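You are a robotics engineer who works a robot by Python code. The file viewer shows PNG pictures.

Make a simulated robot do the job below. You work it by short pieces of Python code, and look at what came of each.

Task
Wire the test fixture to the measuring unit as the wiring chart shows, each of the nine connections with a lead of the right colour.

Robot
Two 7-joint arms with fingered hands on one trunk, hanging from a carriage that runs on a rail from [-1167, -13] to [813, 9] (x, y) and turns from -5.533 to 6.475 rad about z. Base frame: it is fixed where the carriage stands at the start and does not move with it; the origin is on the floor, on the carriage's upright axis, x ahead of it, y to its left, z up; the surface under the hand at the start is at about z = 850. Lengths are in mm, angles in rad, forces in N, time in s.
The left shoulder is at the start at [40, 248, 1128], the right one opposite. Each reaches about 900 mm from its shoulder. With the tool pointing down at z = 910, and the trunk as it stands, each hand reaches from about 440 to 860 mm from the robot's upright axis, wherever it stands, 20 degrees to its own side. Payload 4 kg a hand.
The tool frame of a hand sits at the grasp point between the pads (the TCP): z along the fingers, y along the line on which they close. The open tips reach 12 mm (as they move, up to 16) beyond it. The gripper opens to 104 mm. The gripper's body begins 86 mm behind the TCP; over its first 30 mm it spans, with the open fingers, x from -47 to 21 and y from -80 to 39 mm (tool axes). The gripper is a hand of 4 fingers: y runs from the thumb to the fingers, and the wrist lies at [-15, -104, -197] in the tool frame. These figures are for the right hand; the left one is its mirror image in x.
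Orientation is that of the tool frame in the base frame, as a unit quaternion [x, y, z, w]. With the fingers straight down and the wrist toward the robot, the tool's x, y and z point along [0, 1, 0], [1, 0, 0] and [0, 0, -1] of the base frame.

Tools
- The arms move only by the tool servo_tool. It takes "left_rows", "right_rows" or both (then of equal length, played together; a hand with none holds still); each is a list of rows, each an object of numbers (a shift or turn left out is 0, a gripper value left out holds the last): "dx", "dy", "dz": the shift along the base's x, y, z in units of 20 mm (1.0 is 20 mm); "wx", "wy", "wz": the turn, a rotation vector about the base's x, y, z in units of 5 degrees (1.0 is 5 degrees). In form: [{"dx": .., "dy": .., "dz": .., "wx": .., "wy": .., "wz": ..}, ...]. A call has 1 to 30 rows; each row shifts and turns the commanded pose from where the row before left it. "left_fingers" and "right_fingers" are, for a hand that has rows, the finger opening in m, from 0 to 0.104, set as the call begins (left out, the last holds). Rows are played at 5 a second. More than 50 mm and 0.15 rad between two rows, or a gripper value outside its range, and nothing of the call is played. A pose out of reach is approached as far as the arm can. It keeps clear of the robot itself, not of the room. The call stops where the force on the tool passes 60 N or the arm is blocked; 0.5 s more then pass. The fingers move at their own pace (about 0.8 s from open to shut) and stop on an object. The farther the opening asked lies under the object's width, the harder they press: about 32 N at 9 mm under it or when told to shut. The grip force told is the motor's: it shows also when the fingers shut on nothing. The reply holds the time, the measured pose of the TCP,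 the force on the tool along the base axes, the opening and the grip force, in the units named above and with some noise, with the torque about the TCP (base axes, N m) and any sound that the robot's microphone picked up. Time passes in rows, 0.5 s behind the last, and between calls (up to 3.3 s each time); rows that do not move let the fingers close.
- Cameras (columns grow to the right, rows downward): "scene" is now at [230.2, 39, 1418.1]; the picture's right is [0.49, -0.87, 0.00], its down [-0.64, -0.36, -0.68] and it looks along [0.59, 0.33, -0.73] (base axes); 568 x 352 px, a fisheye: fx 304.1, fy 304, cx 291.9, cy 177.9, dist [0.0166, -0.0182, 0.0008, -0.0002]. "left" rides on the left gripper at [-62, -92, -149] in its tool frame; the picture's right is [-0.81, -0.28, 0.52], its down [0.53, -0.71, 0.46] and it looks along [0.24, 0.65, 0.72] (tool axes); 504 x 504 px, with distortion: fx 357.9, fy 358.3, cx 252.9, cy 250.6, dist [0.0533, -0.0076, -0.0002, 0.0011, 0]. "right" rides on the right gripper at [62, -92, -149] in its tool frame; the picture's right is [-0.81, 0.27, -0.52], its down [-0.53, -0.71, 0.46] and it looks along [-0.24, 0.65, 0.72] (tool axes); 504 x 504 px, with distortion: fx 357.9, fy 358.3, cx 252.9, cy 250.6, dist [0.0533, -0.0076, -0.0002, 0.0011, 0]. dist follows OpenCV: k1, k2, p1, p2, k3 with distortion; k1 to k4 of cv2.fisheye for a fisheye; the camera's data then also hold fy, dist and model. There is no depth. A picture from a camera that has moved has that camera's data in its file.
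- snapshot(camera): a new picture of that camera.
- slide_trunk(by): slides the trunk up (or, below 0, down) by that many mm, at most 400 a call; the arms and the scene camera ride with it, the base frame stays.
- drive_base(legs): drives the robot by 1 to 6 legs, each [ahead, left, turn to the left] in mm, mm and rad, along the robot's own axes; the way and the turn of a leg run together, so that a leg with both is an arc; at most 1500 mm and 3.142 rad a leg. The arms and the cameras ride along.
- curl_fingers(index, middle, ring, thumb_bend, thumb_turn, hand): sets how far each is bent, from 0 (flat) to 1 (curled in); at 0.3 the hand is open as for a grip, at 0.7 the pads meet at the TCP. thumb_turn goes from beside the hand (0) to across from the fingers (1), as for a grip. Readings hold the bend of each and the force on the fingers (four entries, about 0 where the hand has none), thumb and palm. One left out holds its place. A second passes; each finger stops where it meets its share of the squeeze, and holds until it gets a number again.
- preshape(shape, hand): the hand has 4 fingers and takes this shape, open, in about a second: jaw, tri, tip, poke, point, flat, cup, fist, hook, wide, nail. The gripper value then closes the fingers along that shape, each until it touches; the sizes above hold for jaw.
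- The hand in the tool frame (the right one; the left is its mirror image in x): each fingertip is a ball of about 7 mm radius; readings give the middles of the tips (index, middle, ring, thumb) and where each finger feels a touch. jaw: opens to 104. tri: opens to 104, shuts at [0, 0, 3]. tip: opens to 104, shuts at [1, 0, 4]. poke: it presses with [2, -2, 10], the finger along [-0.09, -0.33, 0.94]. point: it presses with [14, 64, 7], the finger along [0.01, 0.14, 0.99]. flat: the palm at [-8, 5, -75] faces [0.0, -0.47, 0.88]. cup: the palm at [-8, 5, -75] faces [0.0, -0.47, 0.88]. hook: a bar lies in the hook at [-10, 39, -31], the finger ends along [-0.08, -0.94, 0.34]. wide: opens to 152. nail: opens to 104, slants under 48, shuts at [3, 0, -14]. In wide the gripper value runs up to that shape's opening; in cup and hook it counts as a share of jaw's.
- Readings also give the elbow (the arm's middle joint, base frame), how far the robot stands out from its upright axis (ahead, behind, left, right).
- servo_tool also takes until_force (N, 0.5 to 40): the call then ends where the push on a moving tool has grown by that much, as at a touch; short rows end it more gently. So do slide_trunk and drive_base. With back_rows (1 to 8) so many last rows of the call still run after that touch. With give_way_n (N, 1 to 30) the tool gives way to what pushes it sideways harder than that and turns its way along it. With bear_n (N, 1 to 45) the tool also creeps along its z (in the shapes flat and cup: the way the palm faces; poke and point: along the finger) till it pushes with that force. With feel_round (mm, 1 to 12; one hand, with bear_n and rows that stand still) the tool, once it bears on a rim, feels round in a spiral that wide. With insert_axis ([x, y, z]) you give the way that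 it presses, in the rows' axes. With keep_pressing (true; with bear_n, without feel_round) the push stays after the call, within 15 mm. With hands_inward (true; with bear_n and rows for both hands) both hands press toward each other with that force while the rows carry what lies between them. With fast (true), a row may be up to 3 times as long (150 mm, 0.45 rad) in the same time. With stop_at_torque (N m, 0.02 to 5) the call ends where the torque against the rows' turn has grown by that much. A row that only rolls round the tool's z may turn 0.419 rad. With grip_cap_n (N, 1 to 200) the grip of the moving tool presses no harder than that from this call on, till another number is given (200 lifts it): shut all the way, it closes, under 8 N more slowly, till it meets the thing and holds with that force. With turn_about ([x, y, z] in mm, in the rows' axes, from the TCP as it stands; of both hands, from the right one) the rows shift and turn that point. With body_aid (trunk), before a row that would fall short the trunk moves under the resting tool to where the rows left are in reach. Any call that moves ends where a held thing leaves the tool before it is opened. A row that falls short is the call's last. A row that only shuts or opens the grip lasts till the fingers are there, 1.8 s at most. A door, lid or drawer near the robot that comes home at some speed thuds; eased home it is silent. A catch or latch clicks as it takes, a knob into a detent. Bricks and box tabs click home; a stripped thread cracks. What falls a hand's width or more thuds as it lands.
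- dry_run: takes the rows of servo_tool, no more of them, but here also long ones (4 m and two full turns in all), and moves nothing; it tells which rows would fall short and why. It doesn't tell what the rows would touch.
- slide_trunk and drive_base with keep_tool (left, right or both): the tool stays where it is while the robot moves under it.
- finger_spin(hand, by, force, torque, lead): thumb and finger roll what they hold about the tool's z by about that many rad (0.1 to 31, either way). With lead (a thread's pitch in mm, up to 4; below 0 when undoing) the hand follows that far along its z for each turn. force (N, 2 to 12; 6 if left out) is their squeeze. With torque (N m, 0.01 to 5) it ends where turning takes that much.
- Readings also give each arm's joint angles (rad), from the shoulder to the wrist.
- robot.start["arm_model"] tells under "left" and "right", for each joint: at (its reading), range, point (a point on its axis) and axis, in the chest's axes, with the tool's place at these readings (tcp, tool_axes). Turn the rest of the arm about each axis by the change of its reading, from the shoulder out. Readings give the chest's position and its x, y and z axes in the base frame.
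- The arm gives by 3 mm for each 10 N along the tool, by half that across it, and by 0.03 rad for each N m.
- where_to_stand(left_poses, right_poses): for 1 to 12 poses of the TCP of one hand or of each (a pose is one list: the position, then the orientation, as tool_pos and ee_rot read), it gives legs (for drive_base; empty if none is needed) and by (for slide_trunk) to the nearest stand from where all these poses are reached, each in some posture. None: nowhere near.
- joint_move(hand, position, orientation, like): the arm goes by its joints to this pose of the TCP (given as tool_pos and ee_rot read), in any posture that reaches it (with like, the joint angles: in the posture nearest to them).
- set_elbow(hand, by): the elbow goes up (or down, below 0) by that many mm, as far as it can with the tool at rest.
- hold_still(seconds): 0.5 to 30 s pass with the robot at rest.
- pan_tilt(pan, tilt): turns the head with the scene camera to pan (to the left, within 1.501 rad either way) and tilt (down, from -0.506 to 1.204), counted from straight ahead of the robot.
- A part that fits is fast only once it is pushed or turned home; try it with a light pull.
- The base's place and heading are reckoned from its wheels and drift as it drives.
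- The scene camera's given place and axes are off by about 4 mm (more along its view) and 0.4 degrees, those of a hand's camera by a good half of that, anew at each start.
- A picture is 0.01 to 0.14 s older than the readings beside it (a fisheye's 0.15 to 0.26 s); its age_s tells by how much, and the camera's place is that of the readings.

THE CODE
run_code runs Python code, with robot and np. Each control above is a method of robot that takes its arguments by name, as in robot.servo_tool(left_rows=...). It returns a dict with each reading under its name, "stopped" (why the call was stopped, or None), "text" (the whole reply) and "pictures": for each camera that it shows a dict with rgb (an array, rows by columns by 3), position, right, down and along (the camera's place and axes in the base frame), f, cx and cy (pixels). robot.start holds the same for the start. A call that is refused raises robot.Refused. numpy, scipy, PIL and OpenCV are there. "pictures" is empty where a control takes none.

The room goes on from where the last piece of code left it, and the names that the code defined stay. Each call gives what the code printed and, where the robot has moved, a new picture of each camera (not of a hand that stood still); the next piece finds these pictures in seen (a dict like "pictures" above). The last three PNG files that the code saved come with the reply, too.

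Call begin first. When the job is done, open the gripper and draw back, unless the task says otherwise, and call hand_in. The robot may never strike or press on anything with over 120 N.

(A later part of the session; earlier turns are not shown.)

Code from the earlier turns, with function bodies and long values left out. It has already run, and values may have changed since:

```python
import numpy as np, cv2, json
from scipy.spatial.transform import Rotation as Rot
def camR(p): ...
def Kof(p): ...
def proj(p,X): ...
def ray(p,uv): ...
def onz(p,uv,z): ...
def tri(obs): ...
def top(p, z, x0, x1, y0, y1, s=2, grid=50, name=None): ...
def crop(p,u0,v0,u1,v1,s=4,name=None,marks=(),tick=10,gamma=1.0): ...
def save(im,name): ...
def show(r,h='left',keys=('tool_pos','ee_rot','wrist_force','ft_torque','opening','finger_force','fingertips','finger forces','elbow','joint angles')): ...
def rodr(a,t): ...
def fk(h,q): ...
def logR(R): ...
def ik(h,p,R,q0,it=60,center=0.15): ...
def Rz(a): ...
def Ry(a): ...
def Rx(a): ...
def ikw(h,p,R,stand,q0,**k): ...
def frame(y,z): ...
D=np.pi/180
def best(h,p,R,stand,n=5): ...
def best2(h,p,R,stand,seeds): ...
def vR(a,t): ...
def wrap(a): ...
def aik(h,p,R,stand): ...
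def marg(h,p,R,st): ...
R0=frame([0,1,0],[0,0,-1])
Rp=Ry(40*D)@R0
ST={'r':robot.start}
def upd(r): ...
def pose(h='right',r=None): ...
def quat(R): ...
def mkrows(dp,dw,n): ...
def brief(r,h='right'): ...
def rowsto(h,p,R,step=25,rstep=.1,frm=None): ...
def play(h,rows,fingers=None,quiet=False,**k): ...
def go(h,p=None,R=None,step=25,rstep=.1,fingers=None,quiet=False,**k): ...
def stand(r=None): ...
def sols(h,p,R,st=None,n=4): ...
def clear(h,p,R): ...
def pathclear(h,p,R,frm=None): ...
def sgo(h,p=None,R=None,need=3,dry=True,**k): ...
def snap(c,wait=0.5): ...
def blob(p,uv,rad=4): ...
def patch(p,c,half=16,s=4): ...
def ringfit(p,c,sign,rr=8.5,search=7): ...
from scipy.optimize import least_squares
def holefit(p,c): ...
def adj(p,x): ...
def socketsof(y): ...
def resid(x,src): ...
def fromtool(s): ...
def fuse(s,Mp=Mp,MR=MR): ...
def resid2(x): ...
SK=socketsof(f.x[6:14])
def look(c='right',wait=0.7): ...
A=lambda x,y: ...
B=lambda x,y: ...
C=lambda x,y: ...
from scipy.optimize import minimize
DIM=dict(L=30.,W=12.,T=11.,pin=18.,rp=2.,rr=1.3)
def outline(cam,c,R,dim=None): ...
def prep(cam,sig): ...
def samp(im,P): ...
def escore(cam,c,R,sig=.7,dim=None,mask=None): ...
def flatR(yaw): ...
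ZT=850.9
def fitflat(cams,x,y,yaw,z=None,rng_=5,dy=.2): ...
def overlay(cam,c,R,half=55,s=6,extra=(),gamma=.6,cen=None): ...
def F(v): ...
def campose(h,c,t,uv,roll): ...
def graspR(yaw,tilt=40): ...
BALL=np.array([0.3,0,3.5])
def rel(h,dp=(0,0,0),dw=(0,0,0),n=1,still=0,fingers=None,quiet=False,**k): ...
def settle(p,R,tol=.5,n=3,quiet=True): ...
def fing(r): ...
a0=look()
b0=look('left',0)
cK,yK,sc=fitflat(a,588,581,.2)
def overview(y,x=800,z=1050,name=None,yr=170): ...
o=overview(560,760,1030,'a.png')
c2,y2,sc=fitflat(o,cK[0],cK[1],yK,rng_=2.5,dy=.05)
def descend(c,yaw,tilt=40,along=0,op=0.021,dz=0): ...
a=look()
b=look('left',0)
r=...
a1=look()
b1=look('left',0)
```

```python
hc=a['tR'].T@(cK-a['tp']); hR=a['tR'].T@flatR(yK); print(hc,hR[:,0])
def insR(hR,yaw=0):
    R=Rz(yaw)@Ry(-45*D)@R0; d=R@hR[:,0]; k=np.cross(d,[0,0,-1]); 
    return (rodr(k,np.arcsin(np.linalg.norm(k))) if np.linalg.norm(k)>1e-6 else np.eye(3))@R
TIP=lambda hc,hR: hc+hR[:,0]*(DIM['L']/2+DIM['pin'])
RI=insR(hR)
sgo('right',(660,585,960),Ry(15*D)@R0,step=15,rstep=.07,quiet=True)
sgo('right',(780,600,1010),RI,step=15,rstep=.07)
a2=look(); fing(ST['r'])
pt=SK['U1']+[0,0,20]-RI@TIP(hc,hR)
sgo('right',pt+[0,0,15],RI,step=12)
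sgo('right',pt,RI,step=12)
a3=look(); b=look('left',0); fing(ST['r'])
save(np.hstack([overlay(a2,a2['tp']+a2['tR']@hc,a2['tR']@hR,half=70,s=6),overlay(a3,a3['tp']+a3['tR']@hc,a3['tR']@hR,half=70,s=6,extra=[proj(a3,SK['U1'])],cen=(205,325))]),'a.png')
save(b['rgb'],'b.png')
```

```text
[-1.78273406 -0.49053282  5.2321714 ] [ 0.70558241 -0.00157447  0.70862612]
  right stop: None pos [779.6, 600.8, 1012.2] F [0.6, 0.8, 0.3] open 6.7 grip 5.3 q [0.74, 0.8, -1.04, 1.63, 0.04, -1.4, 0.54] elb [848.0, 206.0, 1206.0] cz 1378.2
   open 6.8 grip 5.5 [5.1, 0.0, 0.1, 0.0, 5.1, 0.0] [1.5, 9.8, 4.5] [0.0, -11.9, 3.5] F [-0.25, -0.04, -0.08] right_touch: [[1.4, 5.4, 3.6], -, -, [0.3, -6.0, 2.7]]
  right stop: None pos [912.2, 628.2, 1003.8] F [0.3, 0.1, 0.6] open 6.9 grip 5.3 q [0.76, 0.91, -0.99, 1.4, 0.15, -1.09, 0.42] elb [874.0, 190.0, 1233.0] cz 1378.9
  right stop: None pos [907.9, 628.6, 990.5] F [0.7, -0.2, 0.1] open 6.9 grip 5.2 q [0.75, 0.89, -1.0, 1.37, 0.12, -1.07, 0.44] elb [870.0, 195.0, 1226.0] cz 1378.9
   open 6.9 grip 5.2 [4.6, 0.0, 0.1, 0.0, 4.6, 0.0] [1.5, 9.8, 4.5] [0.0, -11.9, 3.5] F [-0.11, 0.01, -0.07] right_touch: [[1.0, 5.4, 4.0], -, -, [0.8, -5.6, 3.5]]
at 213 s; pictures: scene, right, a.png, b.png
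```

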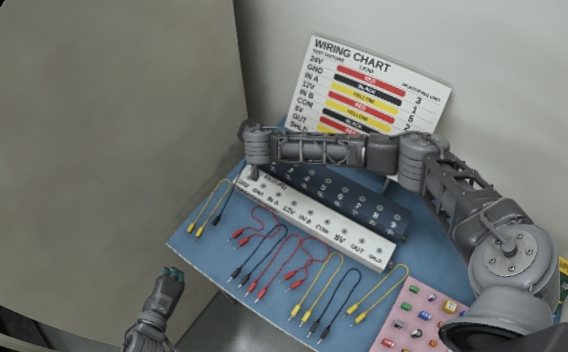

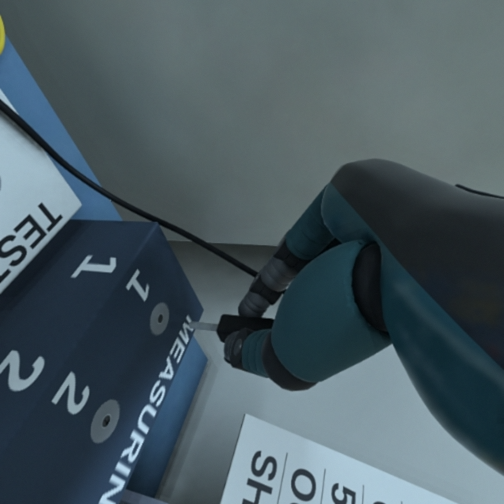

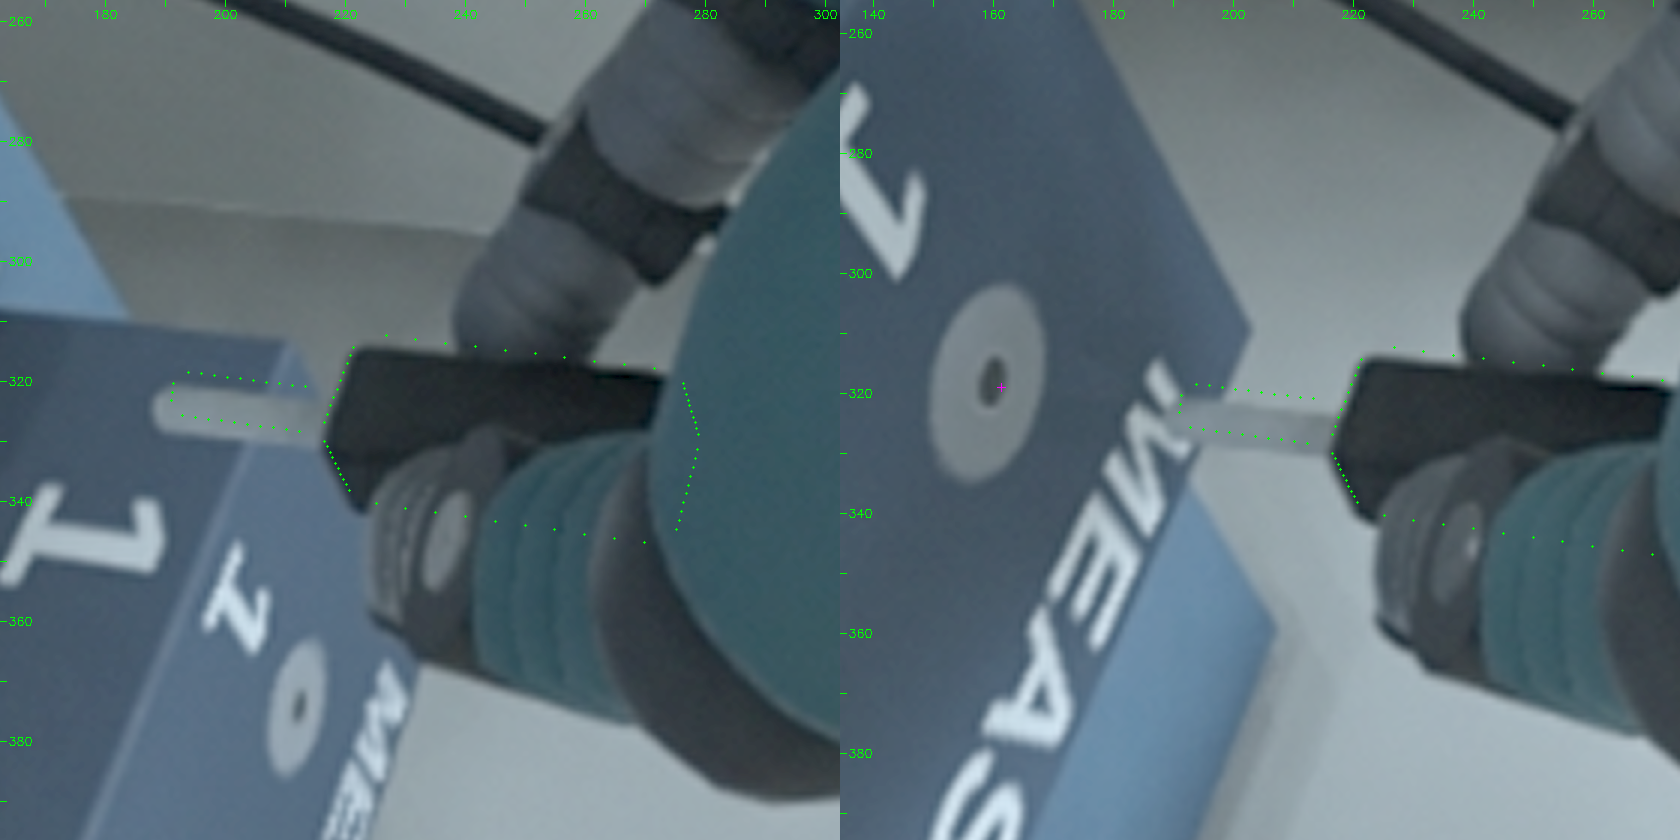

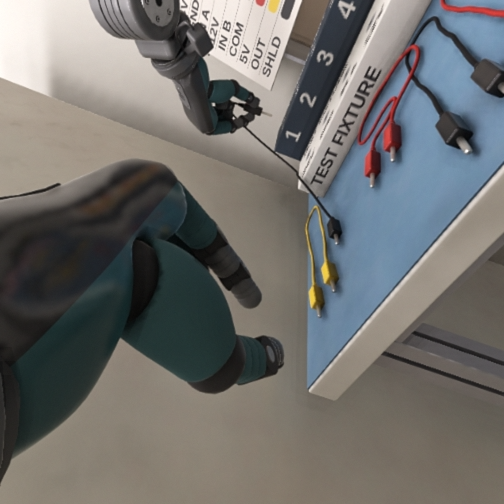

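```python
crop(b,190,60,350,260,6,'a.png',gamma=.7)
print(onz(b,(335,229),856), onz(b,(317,298),856))
```

```text
[666.25809604 637.27168386 856.        ] [600.57605823 686.21358989 856.        ]
at 213 s; pictures: a.png
```

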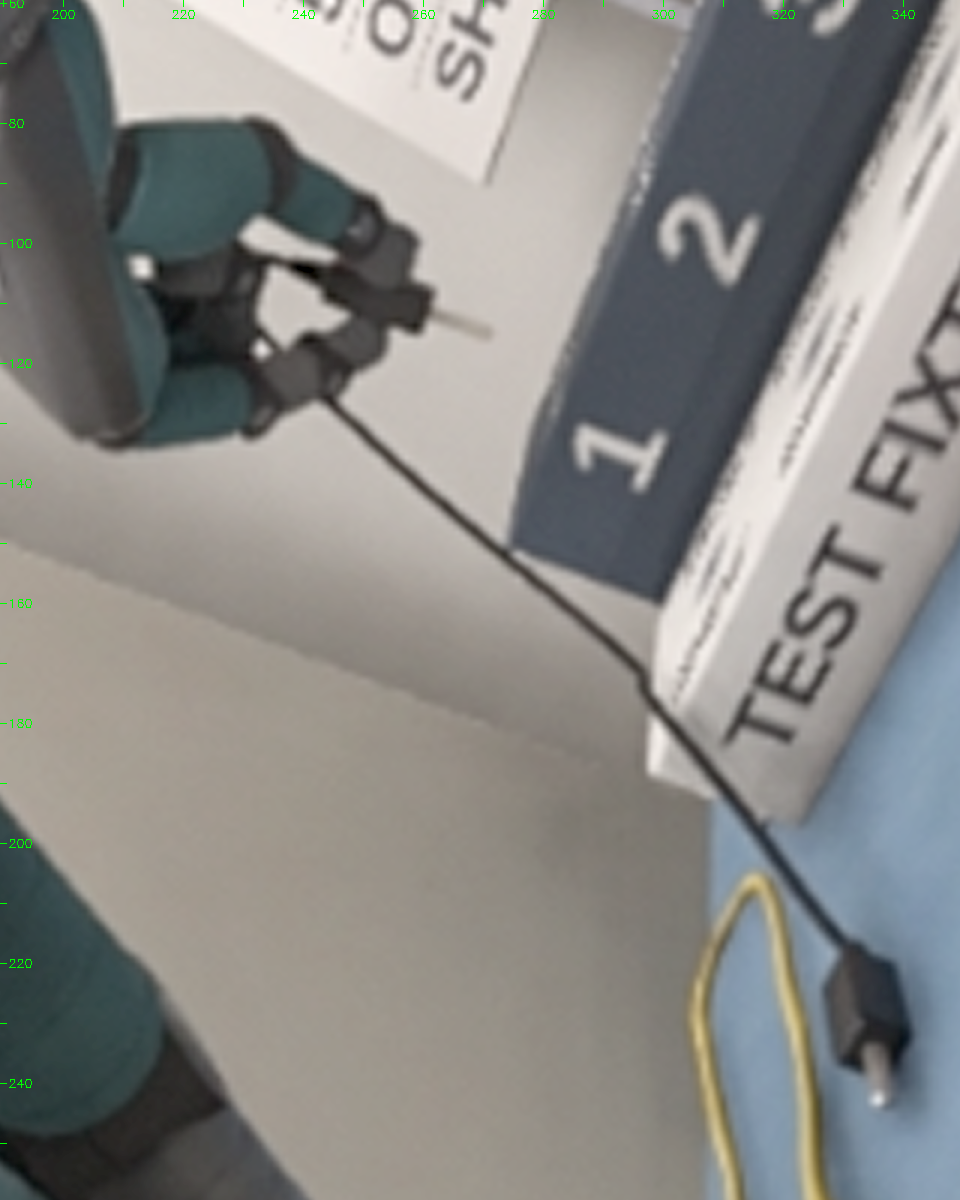

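```python
ih = r'''
def toolcam(s):
    q=dict(s); q['position']=s['tR'].T@(s['position']-s['tp']); q['right'],q['down'],q['along']=(s['tR'].T@camR(s)).T; return q
HMASK=np.zeros((504,504),np.float32)
cv2.fillPoly(HMASK,[np.array([(221,345),(226,333),(240,326),(268,325),(270,300),(400,250),(400,420),(221,420)],np.int32)],1)
cv2.fillPoly(HMASK,[np.array([(236,318),(266,320),(300,260),(236,280)],np.int32)],1)
def fithand(frames,hc,hR,st=.6,sw=.05,k=25,starts=None):
    cams=[toolcam(s) for s in frames]; G=np.array([.6,-.3,3.7])
    def P(v):
        Rr=Rot.from_rotvec(v[3:]/30).as_matrix(); return G+Rr@(hc-G)+v[:3],Rr@hR
    def F(v,sig):
        c,R=P(v)
        return -k*np.mean([escore(cm,c,R,sig,None,HMASK) for cm in cams])+.5*(v[:3]@v[:3]/st**2+v[3:]@v[3:]/(30*sw)**2)
    best=None
    for v in starts or [np.zeros(6),np.r_[0,0,0,hR[:,2]*2],np.r_[0,0,0,-hR[:,2]*2]]:
        for sig in (1.5,.7,.7):
            o=minimize(F,v,args=(sig,),method='Nelder-Mead',options=dict(initial_simplex=v+np.vstack([np.zeros(6),np.eye(6)*sig*.7]),xatol=.03,fatol=1e-2)); v=o.x
        if best is None or o.fun<best.fun: best=o
    c,R=P(best.x); print('  inhand shift',np.round(best.x[:3],2),'turn deg (roll,pitch,yaw)',np.round(hR.T@best.x[3:]/30/D,1),'tip',np.round(TIP(c,R),2),'was',np.round(TIP(hc,hR),2))
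    return c,R
def pnp(s,names,show=False):
    "refine the camera pose on the free sockets"
    ob=[]
    for n in names:
        c=SK[n]; d=c-s['position']
        if np.linalg.norm(d)>330 or -d[2]/np.linalg.norm(d)<.25: continue
        f=ringfit(s,c,-1 if n[0]=='F' else 1,rr=9)
        if f and f[1]>.85 and np.linalg.norm(f[2]-c)<4:
            ob.append((n,holefit(s,f[2])[0]))
    if not ob: return s,[]
    def mk(x):
        q=dict(s); Rr=Rot.from_rotvec(x[3:]).as_matrix(); q['tp']=s['tp']+x[:3]; q['tR']=Rr@s['tR']
        q['position']=q['tp']+Rr@(s['position']-s['tp']); q['right'],q['down'],q['along']=(Rr@camR(s)).T; return q
    o=least_squares(lambda x:np.r_[np.ravel([(proj(mk(x),SK[n])-uv)/.15 for n,uv in ob]),x[:3]/.45,x[3:]/.001],np.zeros(6),loss='soft_l1',f_scale=2)
    if show: print('  pnp',[n for n,_ in ob],np.round(o.x[:3],2),np.round(o.fun[:-6]*.15,2))
    return mk(o.x),[n for n,_ in ob]
FREE=list(SK)
'''
open('ih.py','w').write(ih); exec(ih)
hc0,hR0=hc,hR
hc,hR=fithand([a2,a3],hc0,hR0)
def align(sock,h,hc,hR,RI,gain=1,rot=True,n=None):
    s,_=pnp(look(),FREE,True)
    tip=s['tp']+s['tR']@TIP(hc,hR); dp=SK[sock]+[0,0,h]-tip
    dw=Rot.from_matrix(RI@s['tR'].T).as_rotvec() if rot else np.zeros(3)
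    print('  tip-socket',np.round(tip-SK[sock],2),'turn',np.round(dw/D,1))
    n=n or int(1+max(np.linalg.norm(dp)/8,np.linalg.norm(dw)/.04))
    return rel('right',dp*gain,dw,n=n,turn_about=(tip-s['tp']).tolist(),quiet=True) if rot else rel('right',dp*gain,n=n,quiet=True)
RI=insR(hR)
align('U1',9,hc,hR,RI); a4=look()
align('U1',3,hc,hR,RI,rot=False)
a5,_=pnp(look(),FREE,True); print(a5['tp']+a5['tR']@TIP(hc,hR)-SK['U1'])
save(np.hstack([overlay(s,s['tp']+s['tR']@hc,s['tR']@hR,half=50,s=6,extra=[proj(s,SK['U1'])],cen=(205,325)) for s in (a2,a4,a5)]),'a.png')
```

```text
inhand shift [-0.09 -0.35  0.35] turn deg (roll,pitch,yaw) [-0.5 -2.   3.9] tip [22.05 -3.04 28.03] was [21.36 -0.54 28.48]
  pnp ['U1', 'U2'] [1.03 0.21 0.31] [ 0.1   0.18 -0.06 -0.12]
  tip-socket [-1.8  -2.79 20.84] turn [ 4.  -1.9 -0.1]
  pnp ['U1', 'U2'] [0.79 0.97 0.63] [ 0.06  0.12 -0.01 -0.09]
  tip-socket [-0.04  0.46  9.36] turn [0. 0. 0.]
  pnp ['U1', 'U2'] [ 1.66 -0.16  0.32] [ 0.15  0.2  -0.09 -0.11]
[-0.00491456  0.59198117  2.37945905]
at 217 s; pictures: scene, right, a.png
```

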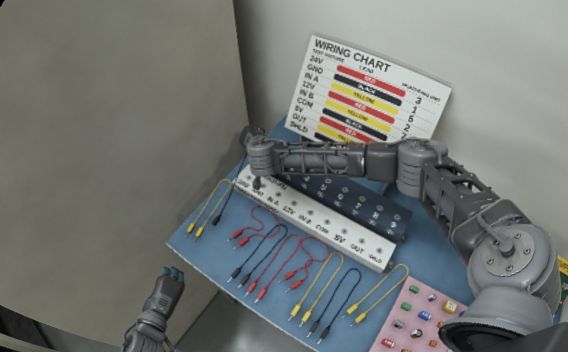

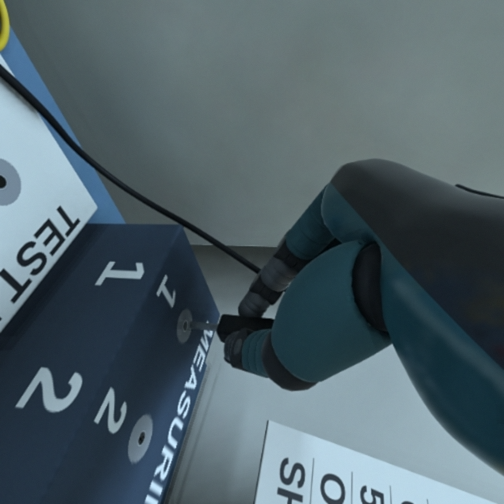

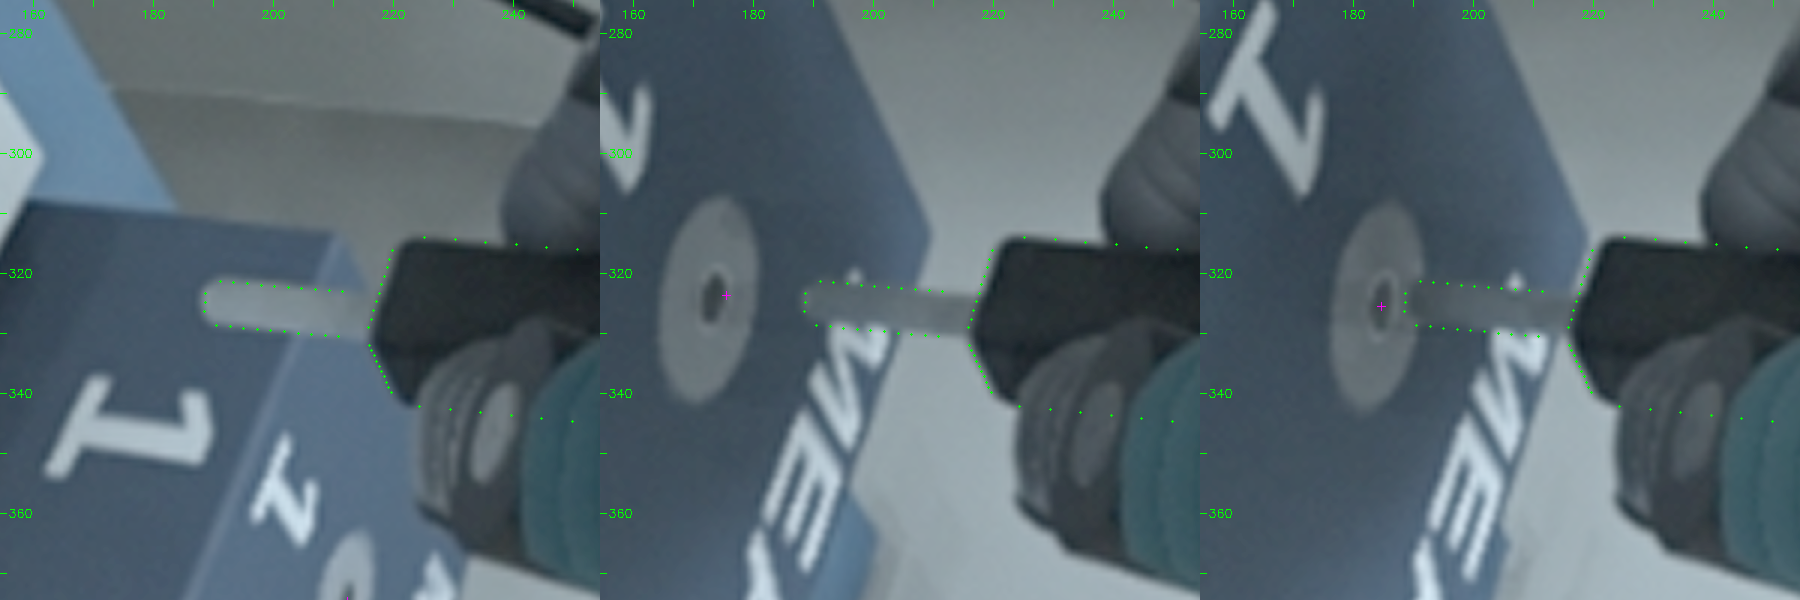

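```python
rel('right',(0,-.6,0),quiet=True)
fr=[]
for i in range(6):
    r=rel('right',(0,0,-1.5),still=3,quiet=True)
    s=look(wait=0); fr.append(s)
    print(np.round(s['tp']+s['tR']@TIP(hc,hR)-SK['U1'],1),end=''); fing(r)
    if r['right_mean force'][2]>1.5: break
save(np.hstack([overlay(s,s['tp']+s['tR']@hc,s['tR']@hR,half=40,s=4,cen=(215,325)) for s in fr]),'a.png')
```

```text
[-0.4 -0.6  1.1]   open 6.9 grip 5.8 [4.6, 0.0, 0.0, 0.0, 4.6, 0.0] [1.5, 9.8, 4.5] [0.0, -11.9, 3.5] F [-0.16, -0.15, -0.17] right_touch: [[1.0, 6.2, 3.4], -, -, [1.1, -6.1, 2.7]]
[-0.5  0.4 -1.7]   open 6.9 grip 5.0 [4.6, 0.1, 0.0, 0.0, 4.7, 0.0] [1.5, 9.8, 4.5] [0.0, -11.9, 3.5] F [0.13, -0.03, -0.49] right_touch: [[1.2, 5.9, 4.5], -, -, [0.4, -6.0, 3.1]]
[-0.6  0.6 -2.5]   open 6.3 grip 5.3 [4.8, 0.0, 0.0, 0.1, 5.0, 0.1] [1.4, 10.3, 4.0] [0.3, -11.9, 2.8] F [-0.12, -0.28, -0.07] right_touch: [[0.5, 6.3, 4.4], -, -, [0.8, -6.0, 3.2]]
[-1.3 -0.4 -3. ]   open 6.3 grip 6.1 [4.7, 0.1, 0.0, 0.0, 5.3, 0.0] [1.4, 10.3, 4.0] [0.3, -11.9, 2.8] F [-0.28, -0.55, 0.46] right_touch: [[0.7, 5.7, 4.2], -, -, [1.4, -6.5, 2.2]]
[-0.2  0.1 -5.7]   open 6.3 grip 5.6 [5.0, 0.1, 0.0, 0.1, 5.3, 0.0] [1.4, 10.3, 4.0] [0.3, -11.9, 2.8] F [-0.4, -0.65, 1.26] right_touch: [[0.8, 5.4, 3.8], -, -, [0.3, -6.5, 3.7]]
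[ 0.7 -0.2 -6.3]   open 8.0 grip 4.6 [6.3, 0.1, 0.1, 0.1, 6.3, 0.1] [1.4, 10.3, 4.0] [-0.2, -10.5, 2.1] F [-0.12, 0.21, 2.26] right_touch: [[1.2, 5.9, 4.8], -, -, [0.1, -5.9, 2.5]]
at 224 s; pictures: scene, right, a.png
```

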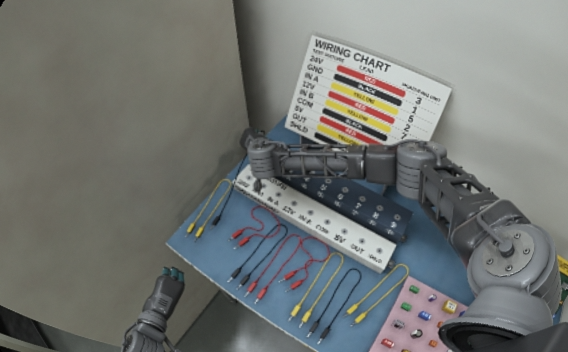

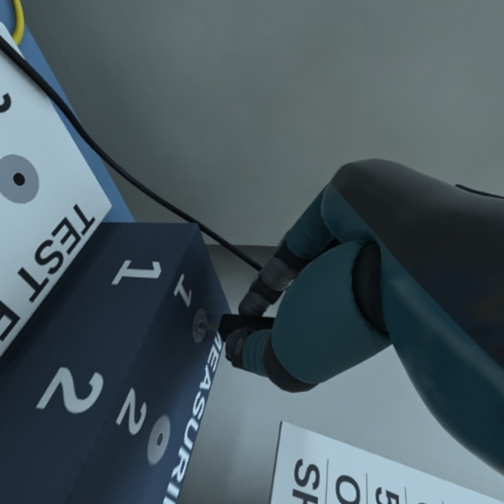

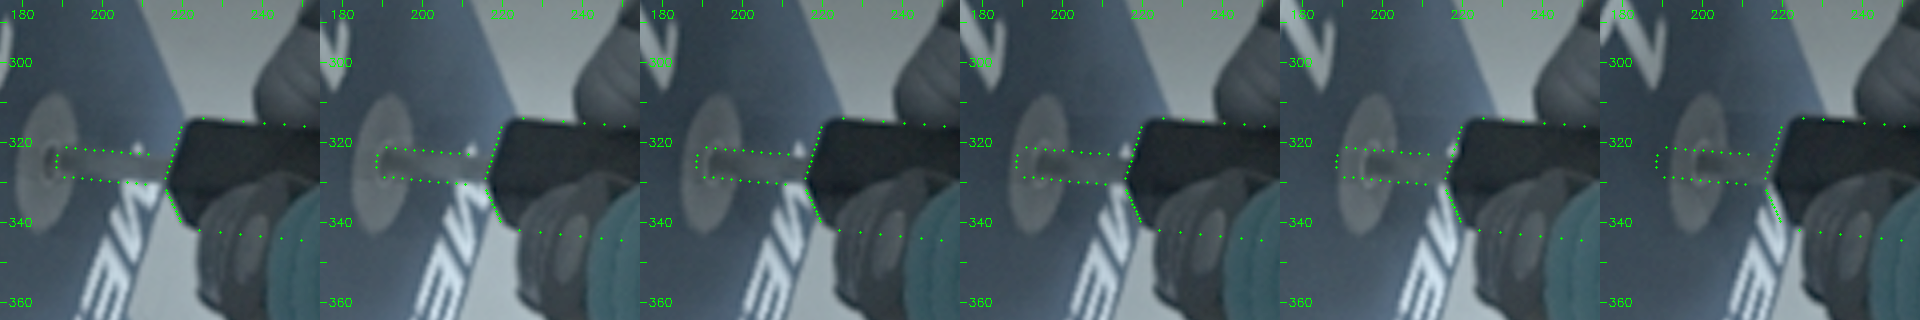

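```python
fr=[]
for i in range(6):
    r=rel('right',(0,0,-1.5),still=3,quiet=True)
    s=look(wait=0); fr.append(s)
    print(np.round(s['tp']+s['tR']@TIP(hc,hR)-SK['U1'],1),end=''); fing(r)
    if r['right_mean force'][2]>7 or abs(r['right_fingertips'][0][0]-r['right_fingertips'][3][0])>6: break
save(np.hstack([overlay(s,s['tp']+s['tR']@hc,s['tR']@hR,half=40,s=4,cen=(225,325)) for s in fr]),'a.png')
```

```text
[ 0.2  0.9 -7.3]   open 8.0 grip 11.9 [10.8, 0.0, 0.0, 0.0, 10.8, 0.1] [1.4, 10.2, 4.2] [-0.2, -10.5, 2.1] F [-0.34, 0.34, 2.59] right_touch: [[1.7, 5.7, 4.6], -, -, [0.3, -6.2, 3.2]]
[-0.4 -0.6 -9.2]   open 8.7 grip 11.3 [11.8, 0.1, 0.0, 0.1, 11.6, 0.0] [1.4, 10.2, 4.2] [-0.2, -10.5, 2.1] F [-0.53, 0.22, 2.95] right_touch: [[1.2, 5.5, 4.2], -, -, [0.5, -5.8, 3.5]]
[  0.    0.5 -11.1]   open 8.7 grip 11.9 [11.7, 0.1, 0.0, 0.1, 11.7, 0.1] [1.4, 10.2, 4.2] [-0.2, -10.5, 2.1] F [-0.47, 0.17, 2.7] right_touch: [[0.6, 5.9, 4.2], -, -, [1.0, -6.6, 2.0]]
[  1.    0.5 -12.4]   open 8.7 grip 11.8 [11.5, 0.1, 0.0, 0.0, 12.0, 0.0] [1.4, 10.2, 4.2] [-0.2, -10.5, 2.1] F [-0.3, 0.0, 3.2] right_touch: [[0.5, 6.2, 3.8], -, -, [0.3, -6.3, 3.3]]
[ -0.3   0.4 -12.6]   open 8.8 grip 12.3 [11.8, 0.0, 0.0, 0.1, 11.6, 0.1] [1.4, 10.2, 4.2] [-0.2, -10.5, 2.1] F [-0.04, 0.39, 4.06] right_touch: [[1.1, 6.4, 4.6], -, -, [-0.3, -6.5, 3.0]]
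[  0.5   0.7 -13.2]   open 8.7 grip 11.8 [11.3, 0.0, 0.0, 0.0, 12.1, 0.0] [1.4, 10.2, 4.2] [-0.2, -10.5, 2.1] F [-1.0, -0.66, 5.85] right_touch: [[0.9, 6.2, 3.8], -, -, [0.1, -5.5, 2.9]]
at 229 s; pictures: scene, right, a.png
```

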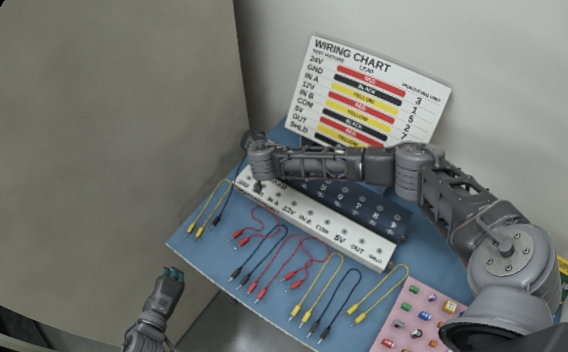

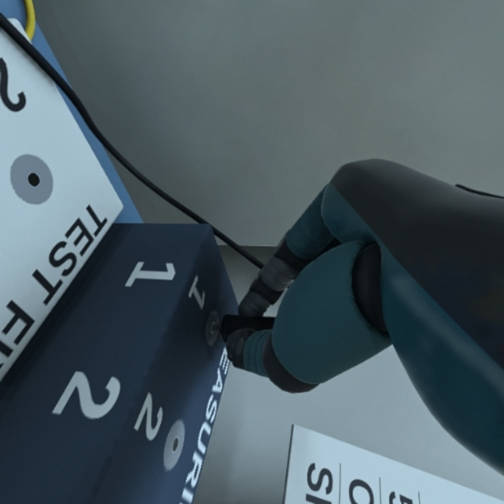

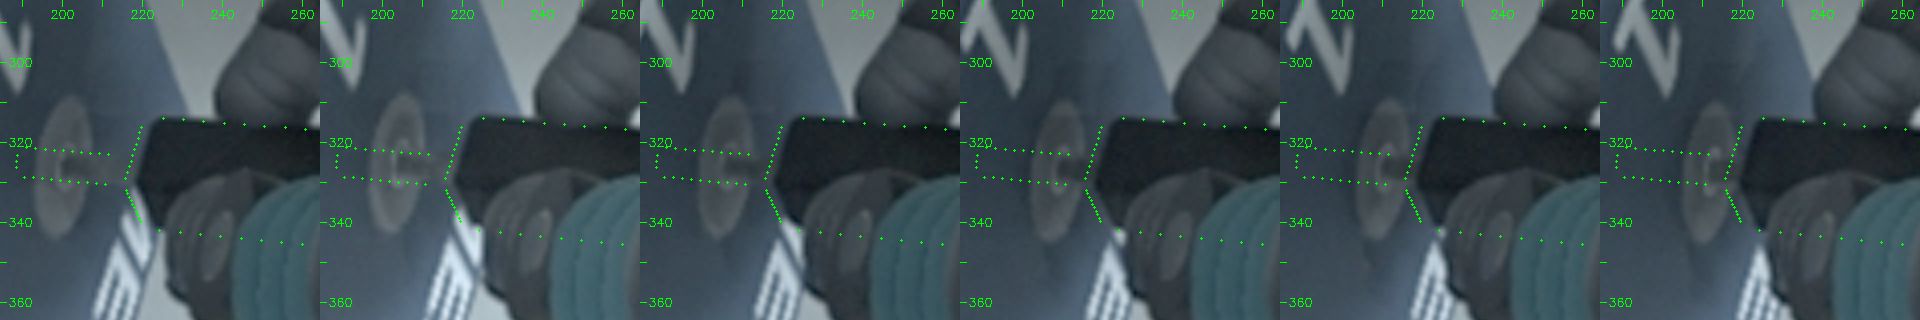

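```python
fr=[]
for i in range(6):
    r=rel('right',(0,0,-1.5),still=3,quiet=True)
    s=look(wait=0); fr.append(s)
    print(np.round(s['tp']+s['tR']@TIP(hc,hR)-SK['U1'],1),end=''); fing(r)
    if r['right_mean force'][2]>12 or abs(r['right_fingertips'][0][0]-r['right_fingertips'][3][0])>6: break
print([k for k in r if k not in robot.start])
save(np.hstack([overlay(s,s['tp']+s['tR']@hc,s['tR']@hR,half=40,s=4,cen=(225,325)) for s in fr]),'a.png')
```

```text
[  0.4   0.5 -13.5]   open 7.7 grip 11.6 [11.0, 0.1, 0.0, 0.1, 11.9, 0.0] [1.4, 10.2, 4.2] [-0.1, -10.9, 2.7] F [-0.91, -0.53, 7.89] right_touch: [[1.8, 5.8, 4.3], -, -, [1.1, -5.7, 2.5]]
[  0.3   0.5 -15.8]   open 7.7 grip 11.6 [10.4, 0.0, 0.0, 0.1, 12.8, 0.0] [1.4, 10.2, 4.2] [-0.1, -10.9, 2.7] F [-1.47, -2.32, 9.74] right_touch: [[0.8, 6.3, 4.4], -, -, [1.5, -6.1, 3.0]]
[  0.1   0.5 -16. ]   open 7.8 grip 12.3 [10.5, 0.0, 0.0, 0.0, 12.7, 0.1] [1.4, 10.2, 4.2] [-0.1, -10.9, 2.7] F [-1.24, -1.85, 10.41] right_touch: [[1.2, 5.8, 3.9], -, -, [0.8, -6.5, 2.5]]
[  1.6   0.3 -19.5]   open 8.2 grip 11.6 [9.7, 0.0, 0.0, 0.1, 11.0, 0.0] [1.9, 9.2, 3.7] [1.7, -10.3, 2.2] F [-0.56, -1.03, 5.97] right_touch: [[1.5, 6.3, 3.6], -, -, [2.2, -6.2, 2.7]]
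[  1.4   0.7 -19.9]   open 7.4 grip 12.1 [9.5, 0.0, 0.0, 0.1, 11.4, 0.0] [1.9, 9.2, 3.7] [1.7, -10.3, 2.2] F [-0.52, -1.99, 8.09] right_touch: [[1.7, 6.1, 3.1], -, -, [2.1, -6.4, 2.9]]
[  1.3   0.5 -20.4]   open 7.3 grip 12.2 [10.1, 0.1, 0.0, 0.0, 11.2, 0.1] [1.9, 9.2, 3.7] [1.7, -10.3, 2.2] F [-0.43, -1.01, 7.8] right_touch: [[2.7, 5.3, 2.6], -, -, [2.6, -5.7, 2.7]]
['left_mean force', 'right_mean force', 'right_touch', "right joints allow a turn about the tool's z of"]
at 235 s; pictures: scene, right, a.png
```

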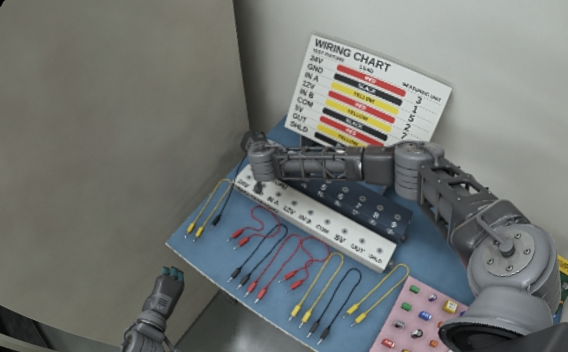

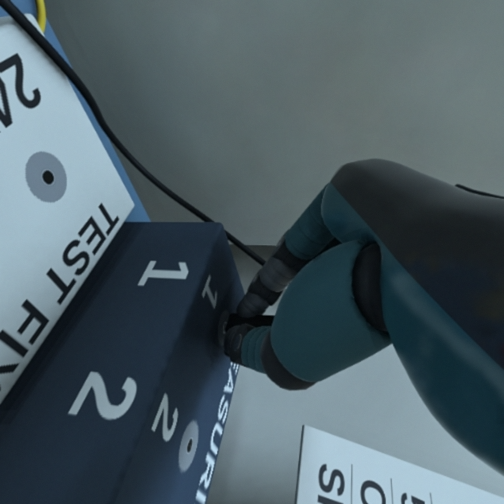

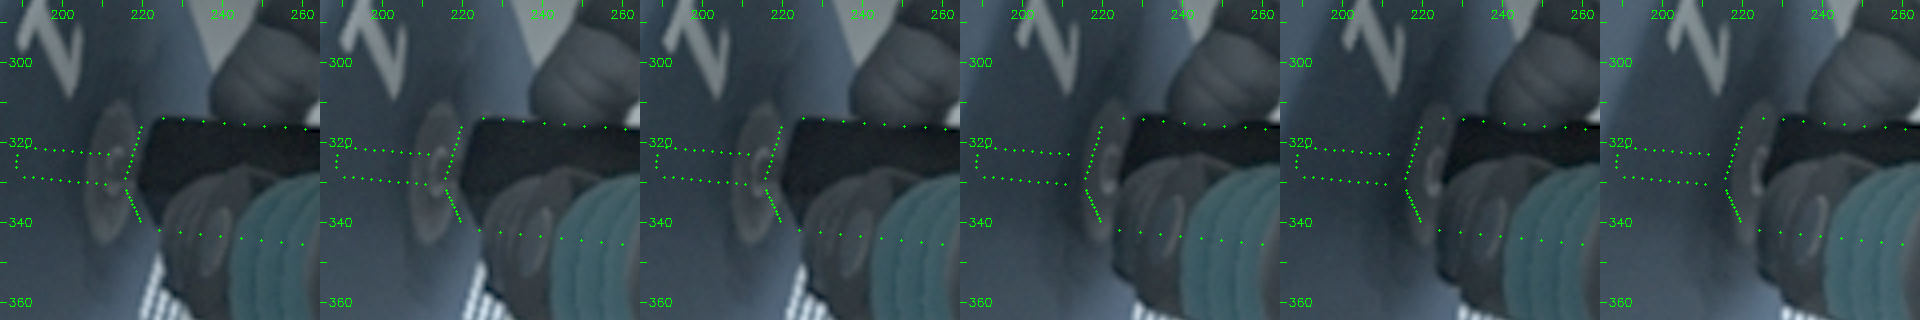

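```python
s,_=pnp(look(),[n for n in FREE if n!='U1'],True)
def seated(sock,gap,yaw=0): 
    R=Rz(yaw)@Ry(-90*D)@flatR(0); return SK[sock]+[0,0,15+gap],R
print(seated('U1',0)[1][:,0])
save(np.hstack([overlay(s,*seated('U1',g),half=25,s=12,cen=(232,325),gamma=.45) for g in (0,2,4)]),'a.png')
```

```text
pnp ['F1', 'U2'] [ 0.12  0.02 -0.29] [-0.04  0.04  0.04 -0.04]
[-0.  0. -1.]
at 236 s; pictures: scene, a.png
```

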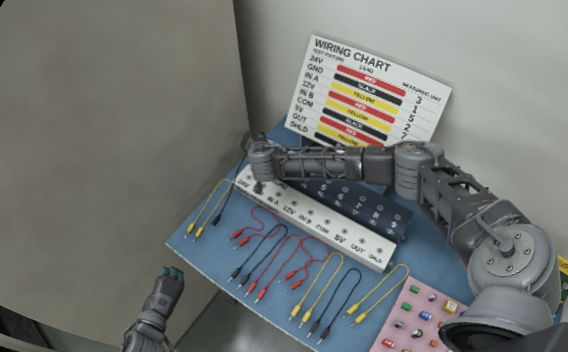

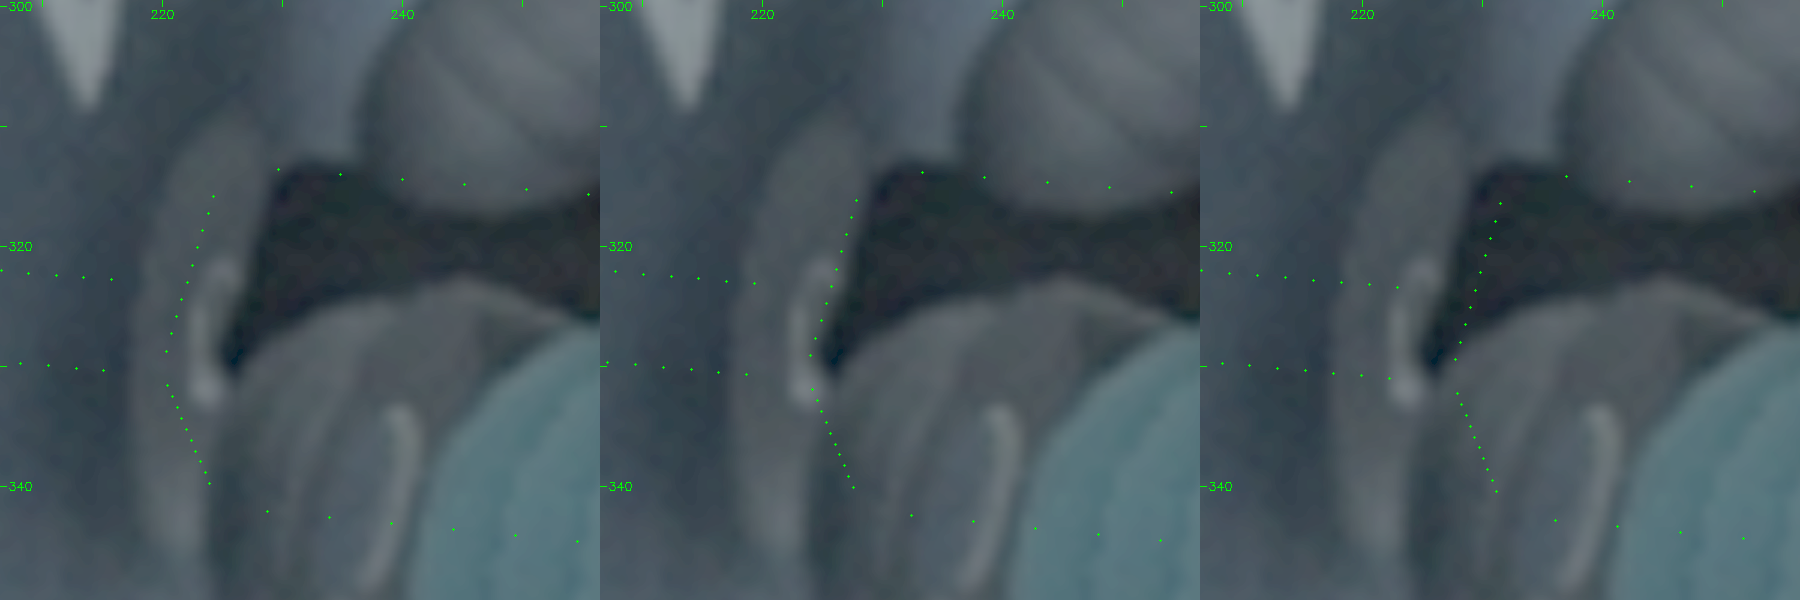

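```python
r=rel('right',(0,0,2.5),still=2); fing(r)
r=rel('right',n=4,fingers=0.02); fing(r)
G=np.array([.6,-.3,3.7])
def centre(sock,h,names=None):
    s,_=pnp(look(),[n for n in FREE if n!=sock])
    dp=SK[sock]+[0,0,h]-(s['tp']+s['tR']@G); print('  centre by',np.round(dp,1))
    return rel('right',dp,n=int(1+np.linalg.norm(dp)/10),quiet=True)
centre('U1',22)
s0,_=pnp(look(),[n for n in FREE if n!='U1'])
r=rel('right',n=6,fingers=0.0,grip_cap_n=25); fing(r)
fr=[s0]
for i in range(8):
    r=rel('right',(0,0,-1.5),still=3,quiet=True)
    s,_=pnp(look(wait=0),[n for n in FREE if n!='U1']); fr.append(s)
    print(np.round(s['tp']+s['tR']@G-SK['U1'],1),end=''); fing(r)
    if r['right_mean force'][2]>16 or abs(r['right_fingertips'][0][0]-r['right_fingertips'][3][0])>6: break
save(np.hstack([overlay(s,*seated('U1',0),half=30,s=8,cen=(232,325),gamma=.45) for s in (fr[0],fr[1],fr[-3],fr[-1])]),'a.png')
```

```text
right stop: None pos [911.6, 628.3, 951.4] F [-0.31, -0.18, 4.93] open 7.3 grip 11.5 q [0.7, 0.85, -1.04, 1.29, -0.04, -1.0, 0.61] elb [862.0, 193.0, 1205.0] cz 1376.0
   open 7.3 grip 11.5 [9.8, 0.0, 0.0, 0.1, 11.2, 0.1] [1.9, 9.2, 3.7] [1.7, -10.3, 2.2] F [-0.31, -0.18, 4.93] right_touch: [[2.2, 5.6, 2.5], -, -, [2.4, -5.2, 2.8]]
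  right stop: None pos [911.6, 628.2, 951.9] F [-0.03, -0.11, 0.33] open 19.2 grip 0.2 q [0.71, 0.85, -1.04, 1.29, -0.04, -1.0, 0.6] elb [859.0, 196.0, 1209.0] cz 1376.0
   open 19.2 grip 0.2 [0.0, 0.0, 0.1, 0.0, 0.0, 0.0] [-0.6, 17.6, 3.7] [0.2, -17.9, 3.1] F [-0.03, -0.11, 0.33]
  centre by [ 1.5 -0.7  9.5]
  right stop: None pos [913.0, 628.3, 958.3] F [0.5, 0.01, 0.31] open 5.8 grip 24.9 q [0.71, 0.86, -1.04, 1.32, -0.03, -1.01, 0.59] elb [865.0, 190.0, 1212.0] cz 1376.0
   open 5.8 grip 24.9 [23.5, 0.0, 0.0, 0.1, 23.9, 0.1] [0.8, 10.8, 3.8] [0.1, -9.1, 2.6] F [0.5, 0.01, 0.31] right_touch: [[1.5, 8.3, 4.2], -, -, [0.9, -4.5, 3.2]]
[-0.8 -0.7 19.6]   open 5.8 grip 25.3 [23.9, 0.1, 0.0, 0.1, 24.4, 0.1] [0.8, 10.8, 3.8] [0.1, -9.1, 2.6] F [0.31, -0.72, 1.19] right_touch: [[1.1, 7.8, 4.0], -, -, [0.6, -4.4, 3.7]]
[-0.8 -0.4 19.2]   open 5.8 grip 24.9 [23.7, 0.0, 0.1, 0.0, 25.1, 0.1] [0.8, 10.8, 3.8] [0.1, -9.1, 2.6] F [-0.13, -1.65, 4.06] right_touch: [[0.8, 8.5, 3.1], -, -, [-0.2, -4.7, 3.1]]
[-0.4 -0.1 18.8]   open 5.8 grip 24.4 [22.9, 0.0, 0.1, 0.0, 25.8, 0.0] [0.8, 10.8, 3.8] [-1.5, -9.3, 2.8] F [-0.54, -2.72, 6.41] right_touch: [[1.5, 7.0, 4.4], -, -, [0.0, -4.9, 3.1]]
[-0.4 -0.1 18.5]   open 5.8 grip 24.9 [23.5, 0.1, 0.1, 0.0, 25.7, 0.0] [0.8, 10.8, 3.8] [-1.5, -9.3, 2.8] F [-0.67, -3.04, 8.39] right_touch: [[0.8, 7.2, 4.4], -, -, [-0.3, -4.2, 3.2]]
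[-0.4 -0.  18.1]   open 5.8 grip 24.6 [23.5, 0.1, 0.0, 0.0, 25.6, 0.1] [0.8, 10.8, 3.8] [-1.5, -9.3, 2.8] F [-0.67, -2.32, 9.09] right_touch: [[0.9, 7.1, 4.3], -, -, [0.6, -4.7, 3.6]]
[-0.6  0.4 16.2]   open 5.8 grip 25.0 [23.1, 0.1, 0.0, 0.0, 26.5, 0.0] [0.8, 10.8, 3.8] [-1.5, -9.3, 2.8] F [-0.79, -3.06, 10.66] right_touch: [[1.2, 7.1, 4.6], -, -, [-0.7, -5.3, 3.2]] heard: snap
[-0.4  0.6 16.1]   open 5.8 grip 24.8 [22.7, 0.1, 0.0, 0.0, 27.3, 0.0] [0.8, 10.8, 3.8] [-1.5, -9.3, 2.8] F [-1.73, -3.99, 13.97] right_touch: [[1.1, 6.7, 3.3], -, -, [-0.1, -6.0, 3.4]]
[-0.5  0.6 15.9]   open 5.8 grip 24.8 [22.6, 0.1, 0.1, 0.1, 27.4, 0.0] [0.8, 10.8, 3.8] [-1.5, -9.3, 2.8] F [-0.86, -4.06, 15.34] right_touch: [[1.3, 7.4, 2.7], -, -, [0.0, -4.5, 3.7]]
at 250 s; pictures: scene, right, a.png
```

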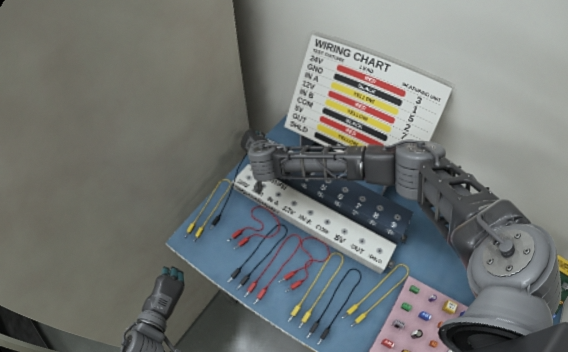

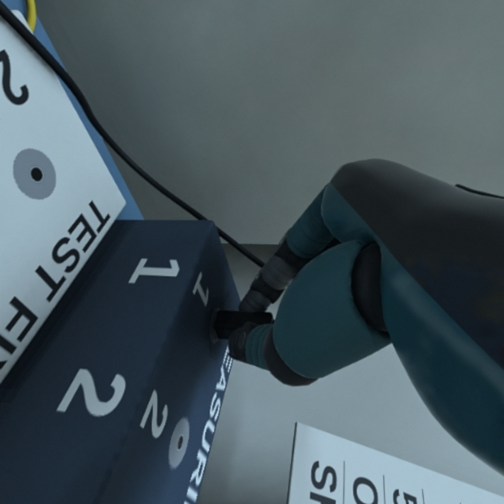

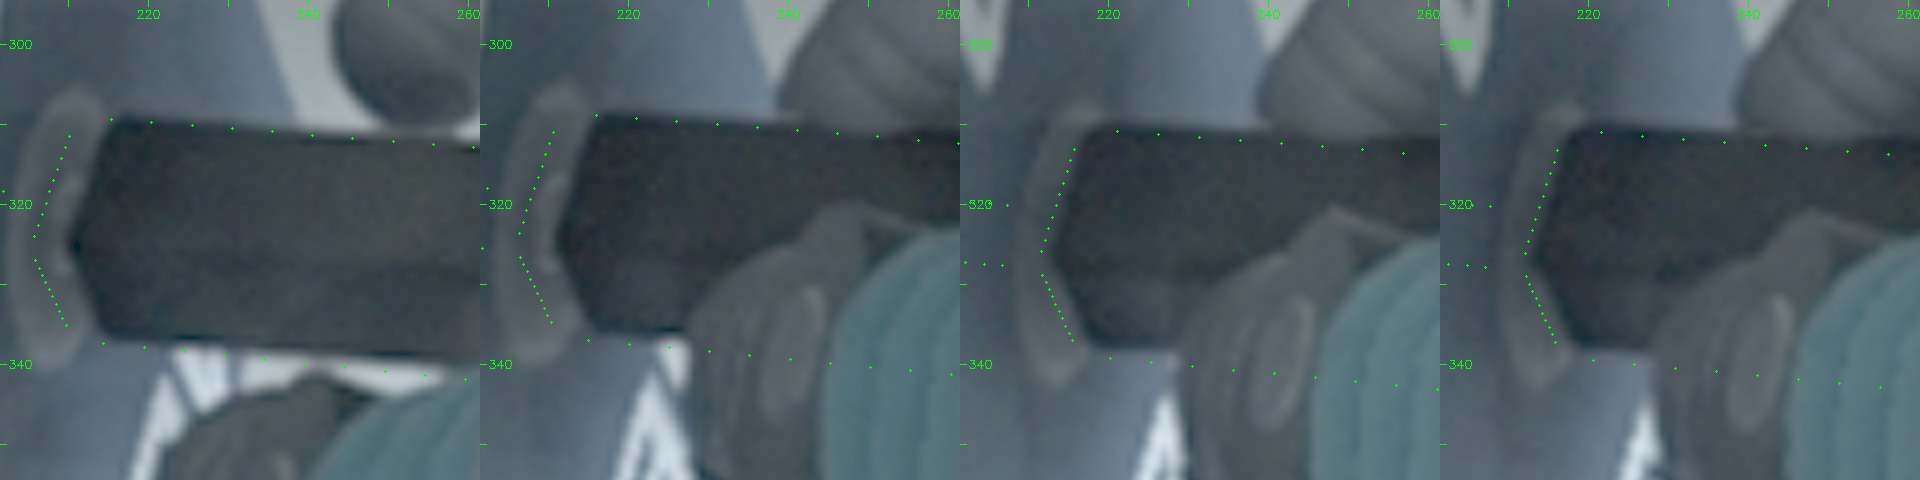

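```python
print([k for k in r if k not in robot.start], r.get('heard'))
FREE.remove('U1')
r=rel('right',(0,0,8),n=2,still=2); fing(r)
r=rel('right',n=4,fingers=0.022); fing(r)
p,R=pose()
r=rel('right',-R[:,2]*30,n=4,until_force=4); b1=look('left',.5); a1=look(wait=0)
r=rel('right',-R[:,2]*30+[0,-10,0],n=4,until_force=4); b2=look('left',.5); a2=look(wait=0)
save(np.hstack([crop(b1,190,40,370,260,4,gamma=.7),crop(b2,190,40,370,260,4,gamma=.7)]),'a.png')
```

```text
['left_mean force', 'right_mean force', 'right_touch', "right joints allow a turn about the tool's z of"] None
  right stop: None pos [913.1, 627.7, 954.6] F [1.03, -1.18, 3.64] open 5.8 grip 24.9 q [0.7, 0.86, -1.03, 1.31, -0.04, -1.0, 0.6] elb [864.0, 193.0, 1210.0] cz 1375.9
   open 5.8 grip 24.9 [23.5, 0.0, 0.1, 0.0, 24.4, 0.1] [0.8, 10.8, 3.8] [1.4, -9.3, 3.2] F [1.03, -1.18, 3.64] right_touch: [[0.8, 6.4, 4.1], -, -, [1.1, -5.3, 2.3]]
  right stop: None pos [912.7, 627.5, 955.8] F [0.13, -0.25, 0.94] open 22.1 grip 0.0 q [0.7, 0.86, -1.03, 1.31, -0.03, -1.0, 0.59] elb [864.0, 189.0, 1207.0] cz 1376.0
   open 22.1 grip 0.0 [0.0, 0.1, 0.0, 0.1, 0.0, 0.1] [-0.4, 18.2, 3.5] [0.1, -18.5, 3.7] F [0.13, -0.25, 0.94]
  right stop: None pos [889.4, 624.9, 974.1] F [0.0, -0.4, -0.6] open 22.1 grip 0.1 q [0.7, 0.87, -1.02, 1.4, -0.02, -1.08, 0.57] elb [866.0, 190.0, 1212.0] cz 1376.0
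  right stop: None pos [868.8, 614.9, 993.7] F [-0.8, 0.9, -0.5] open 22.1 grip 0.1 q [0.7, 0.89, -1.01, 1.52, -0.01, -1.18, 0.57] elb [872.0, 184.0, 1214.0] cz 1376.0
at 258 s; pictures: scene, right, a.png
```

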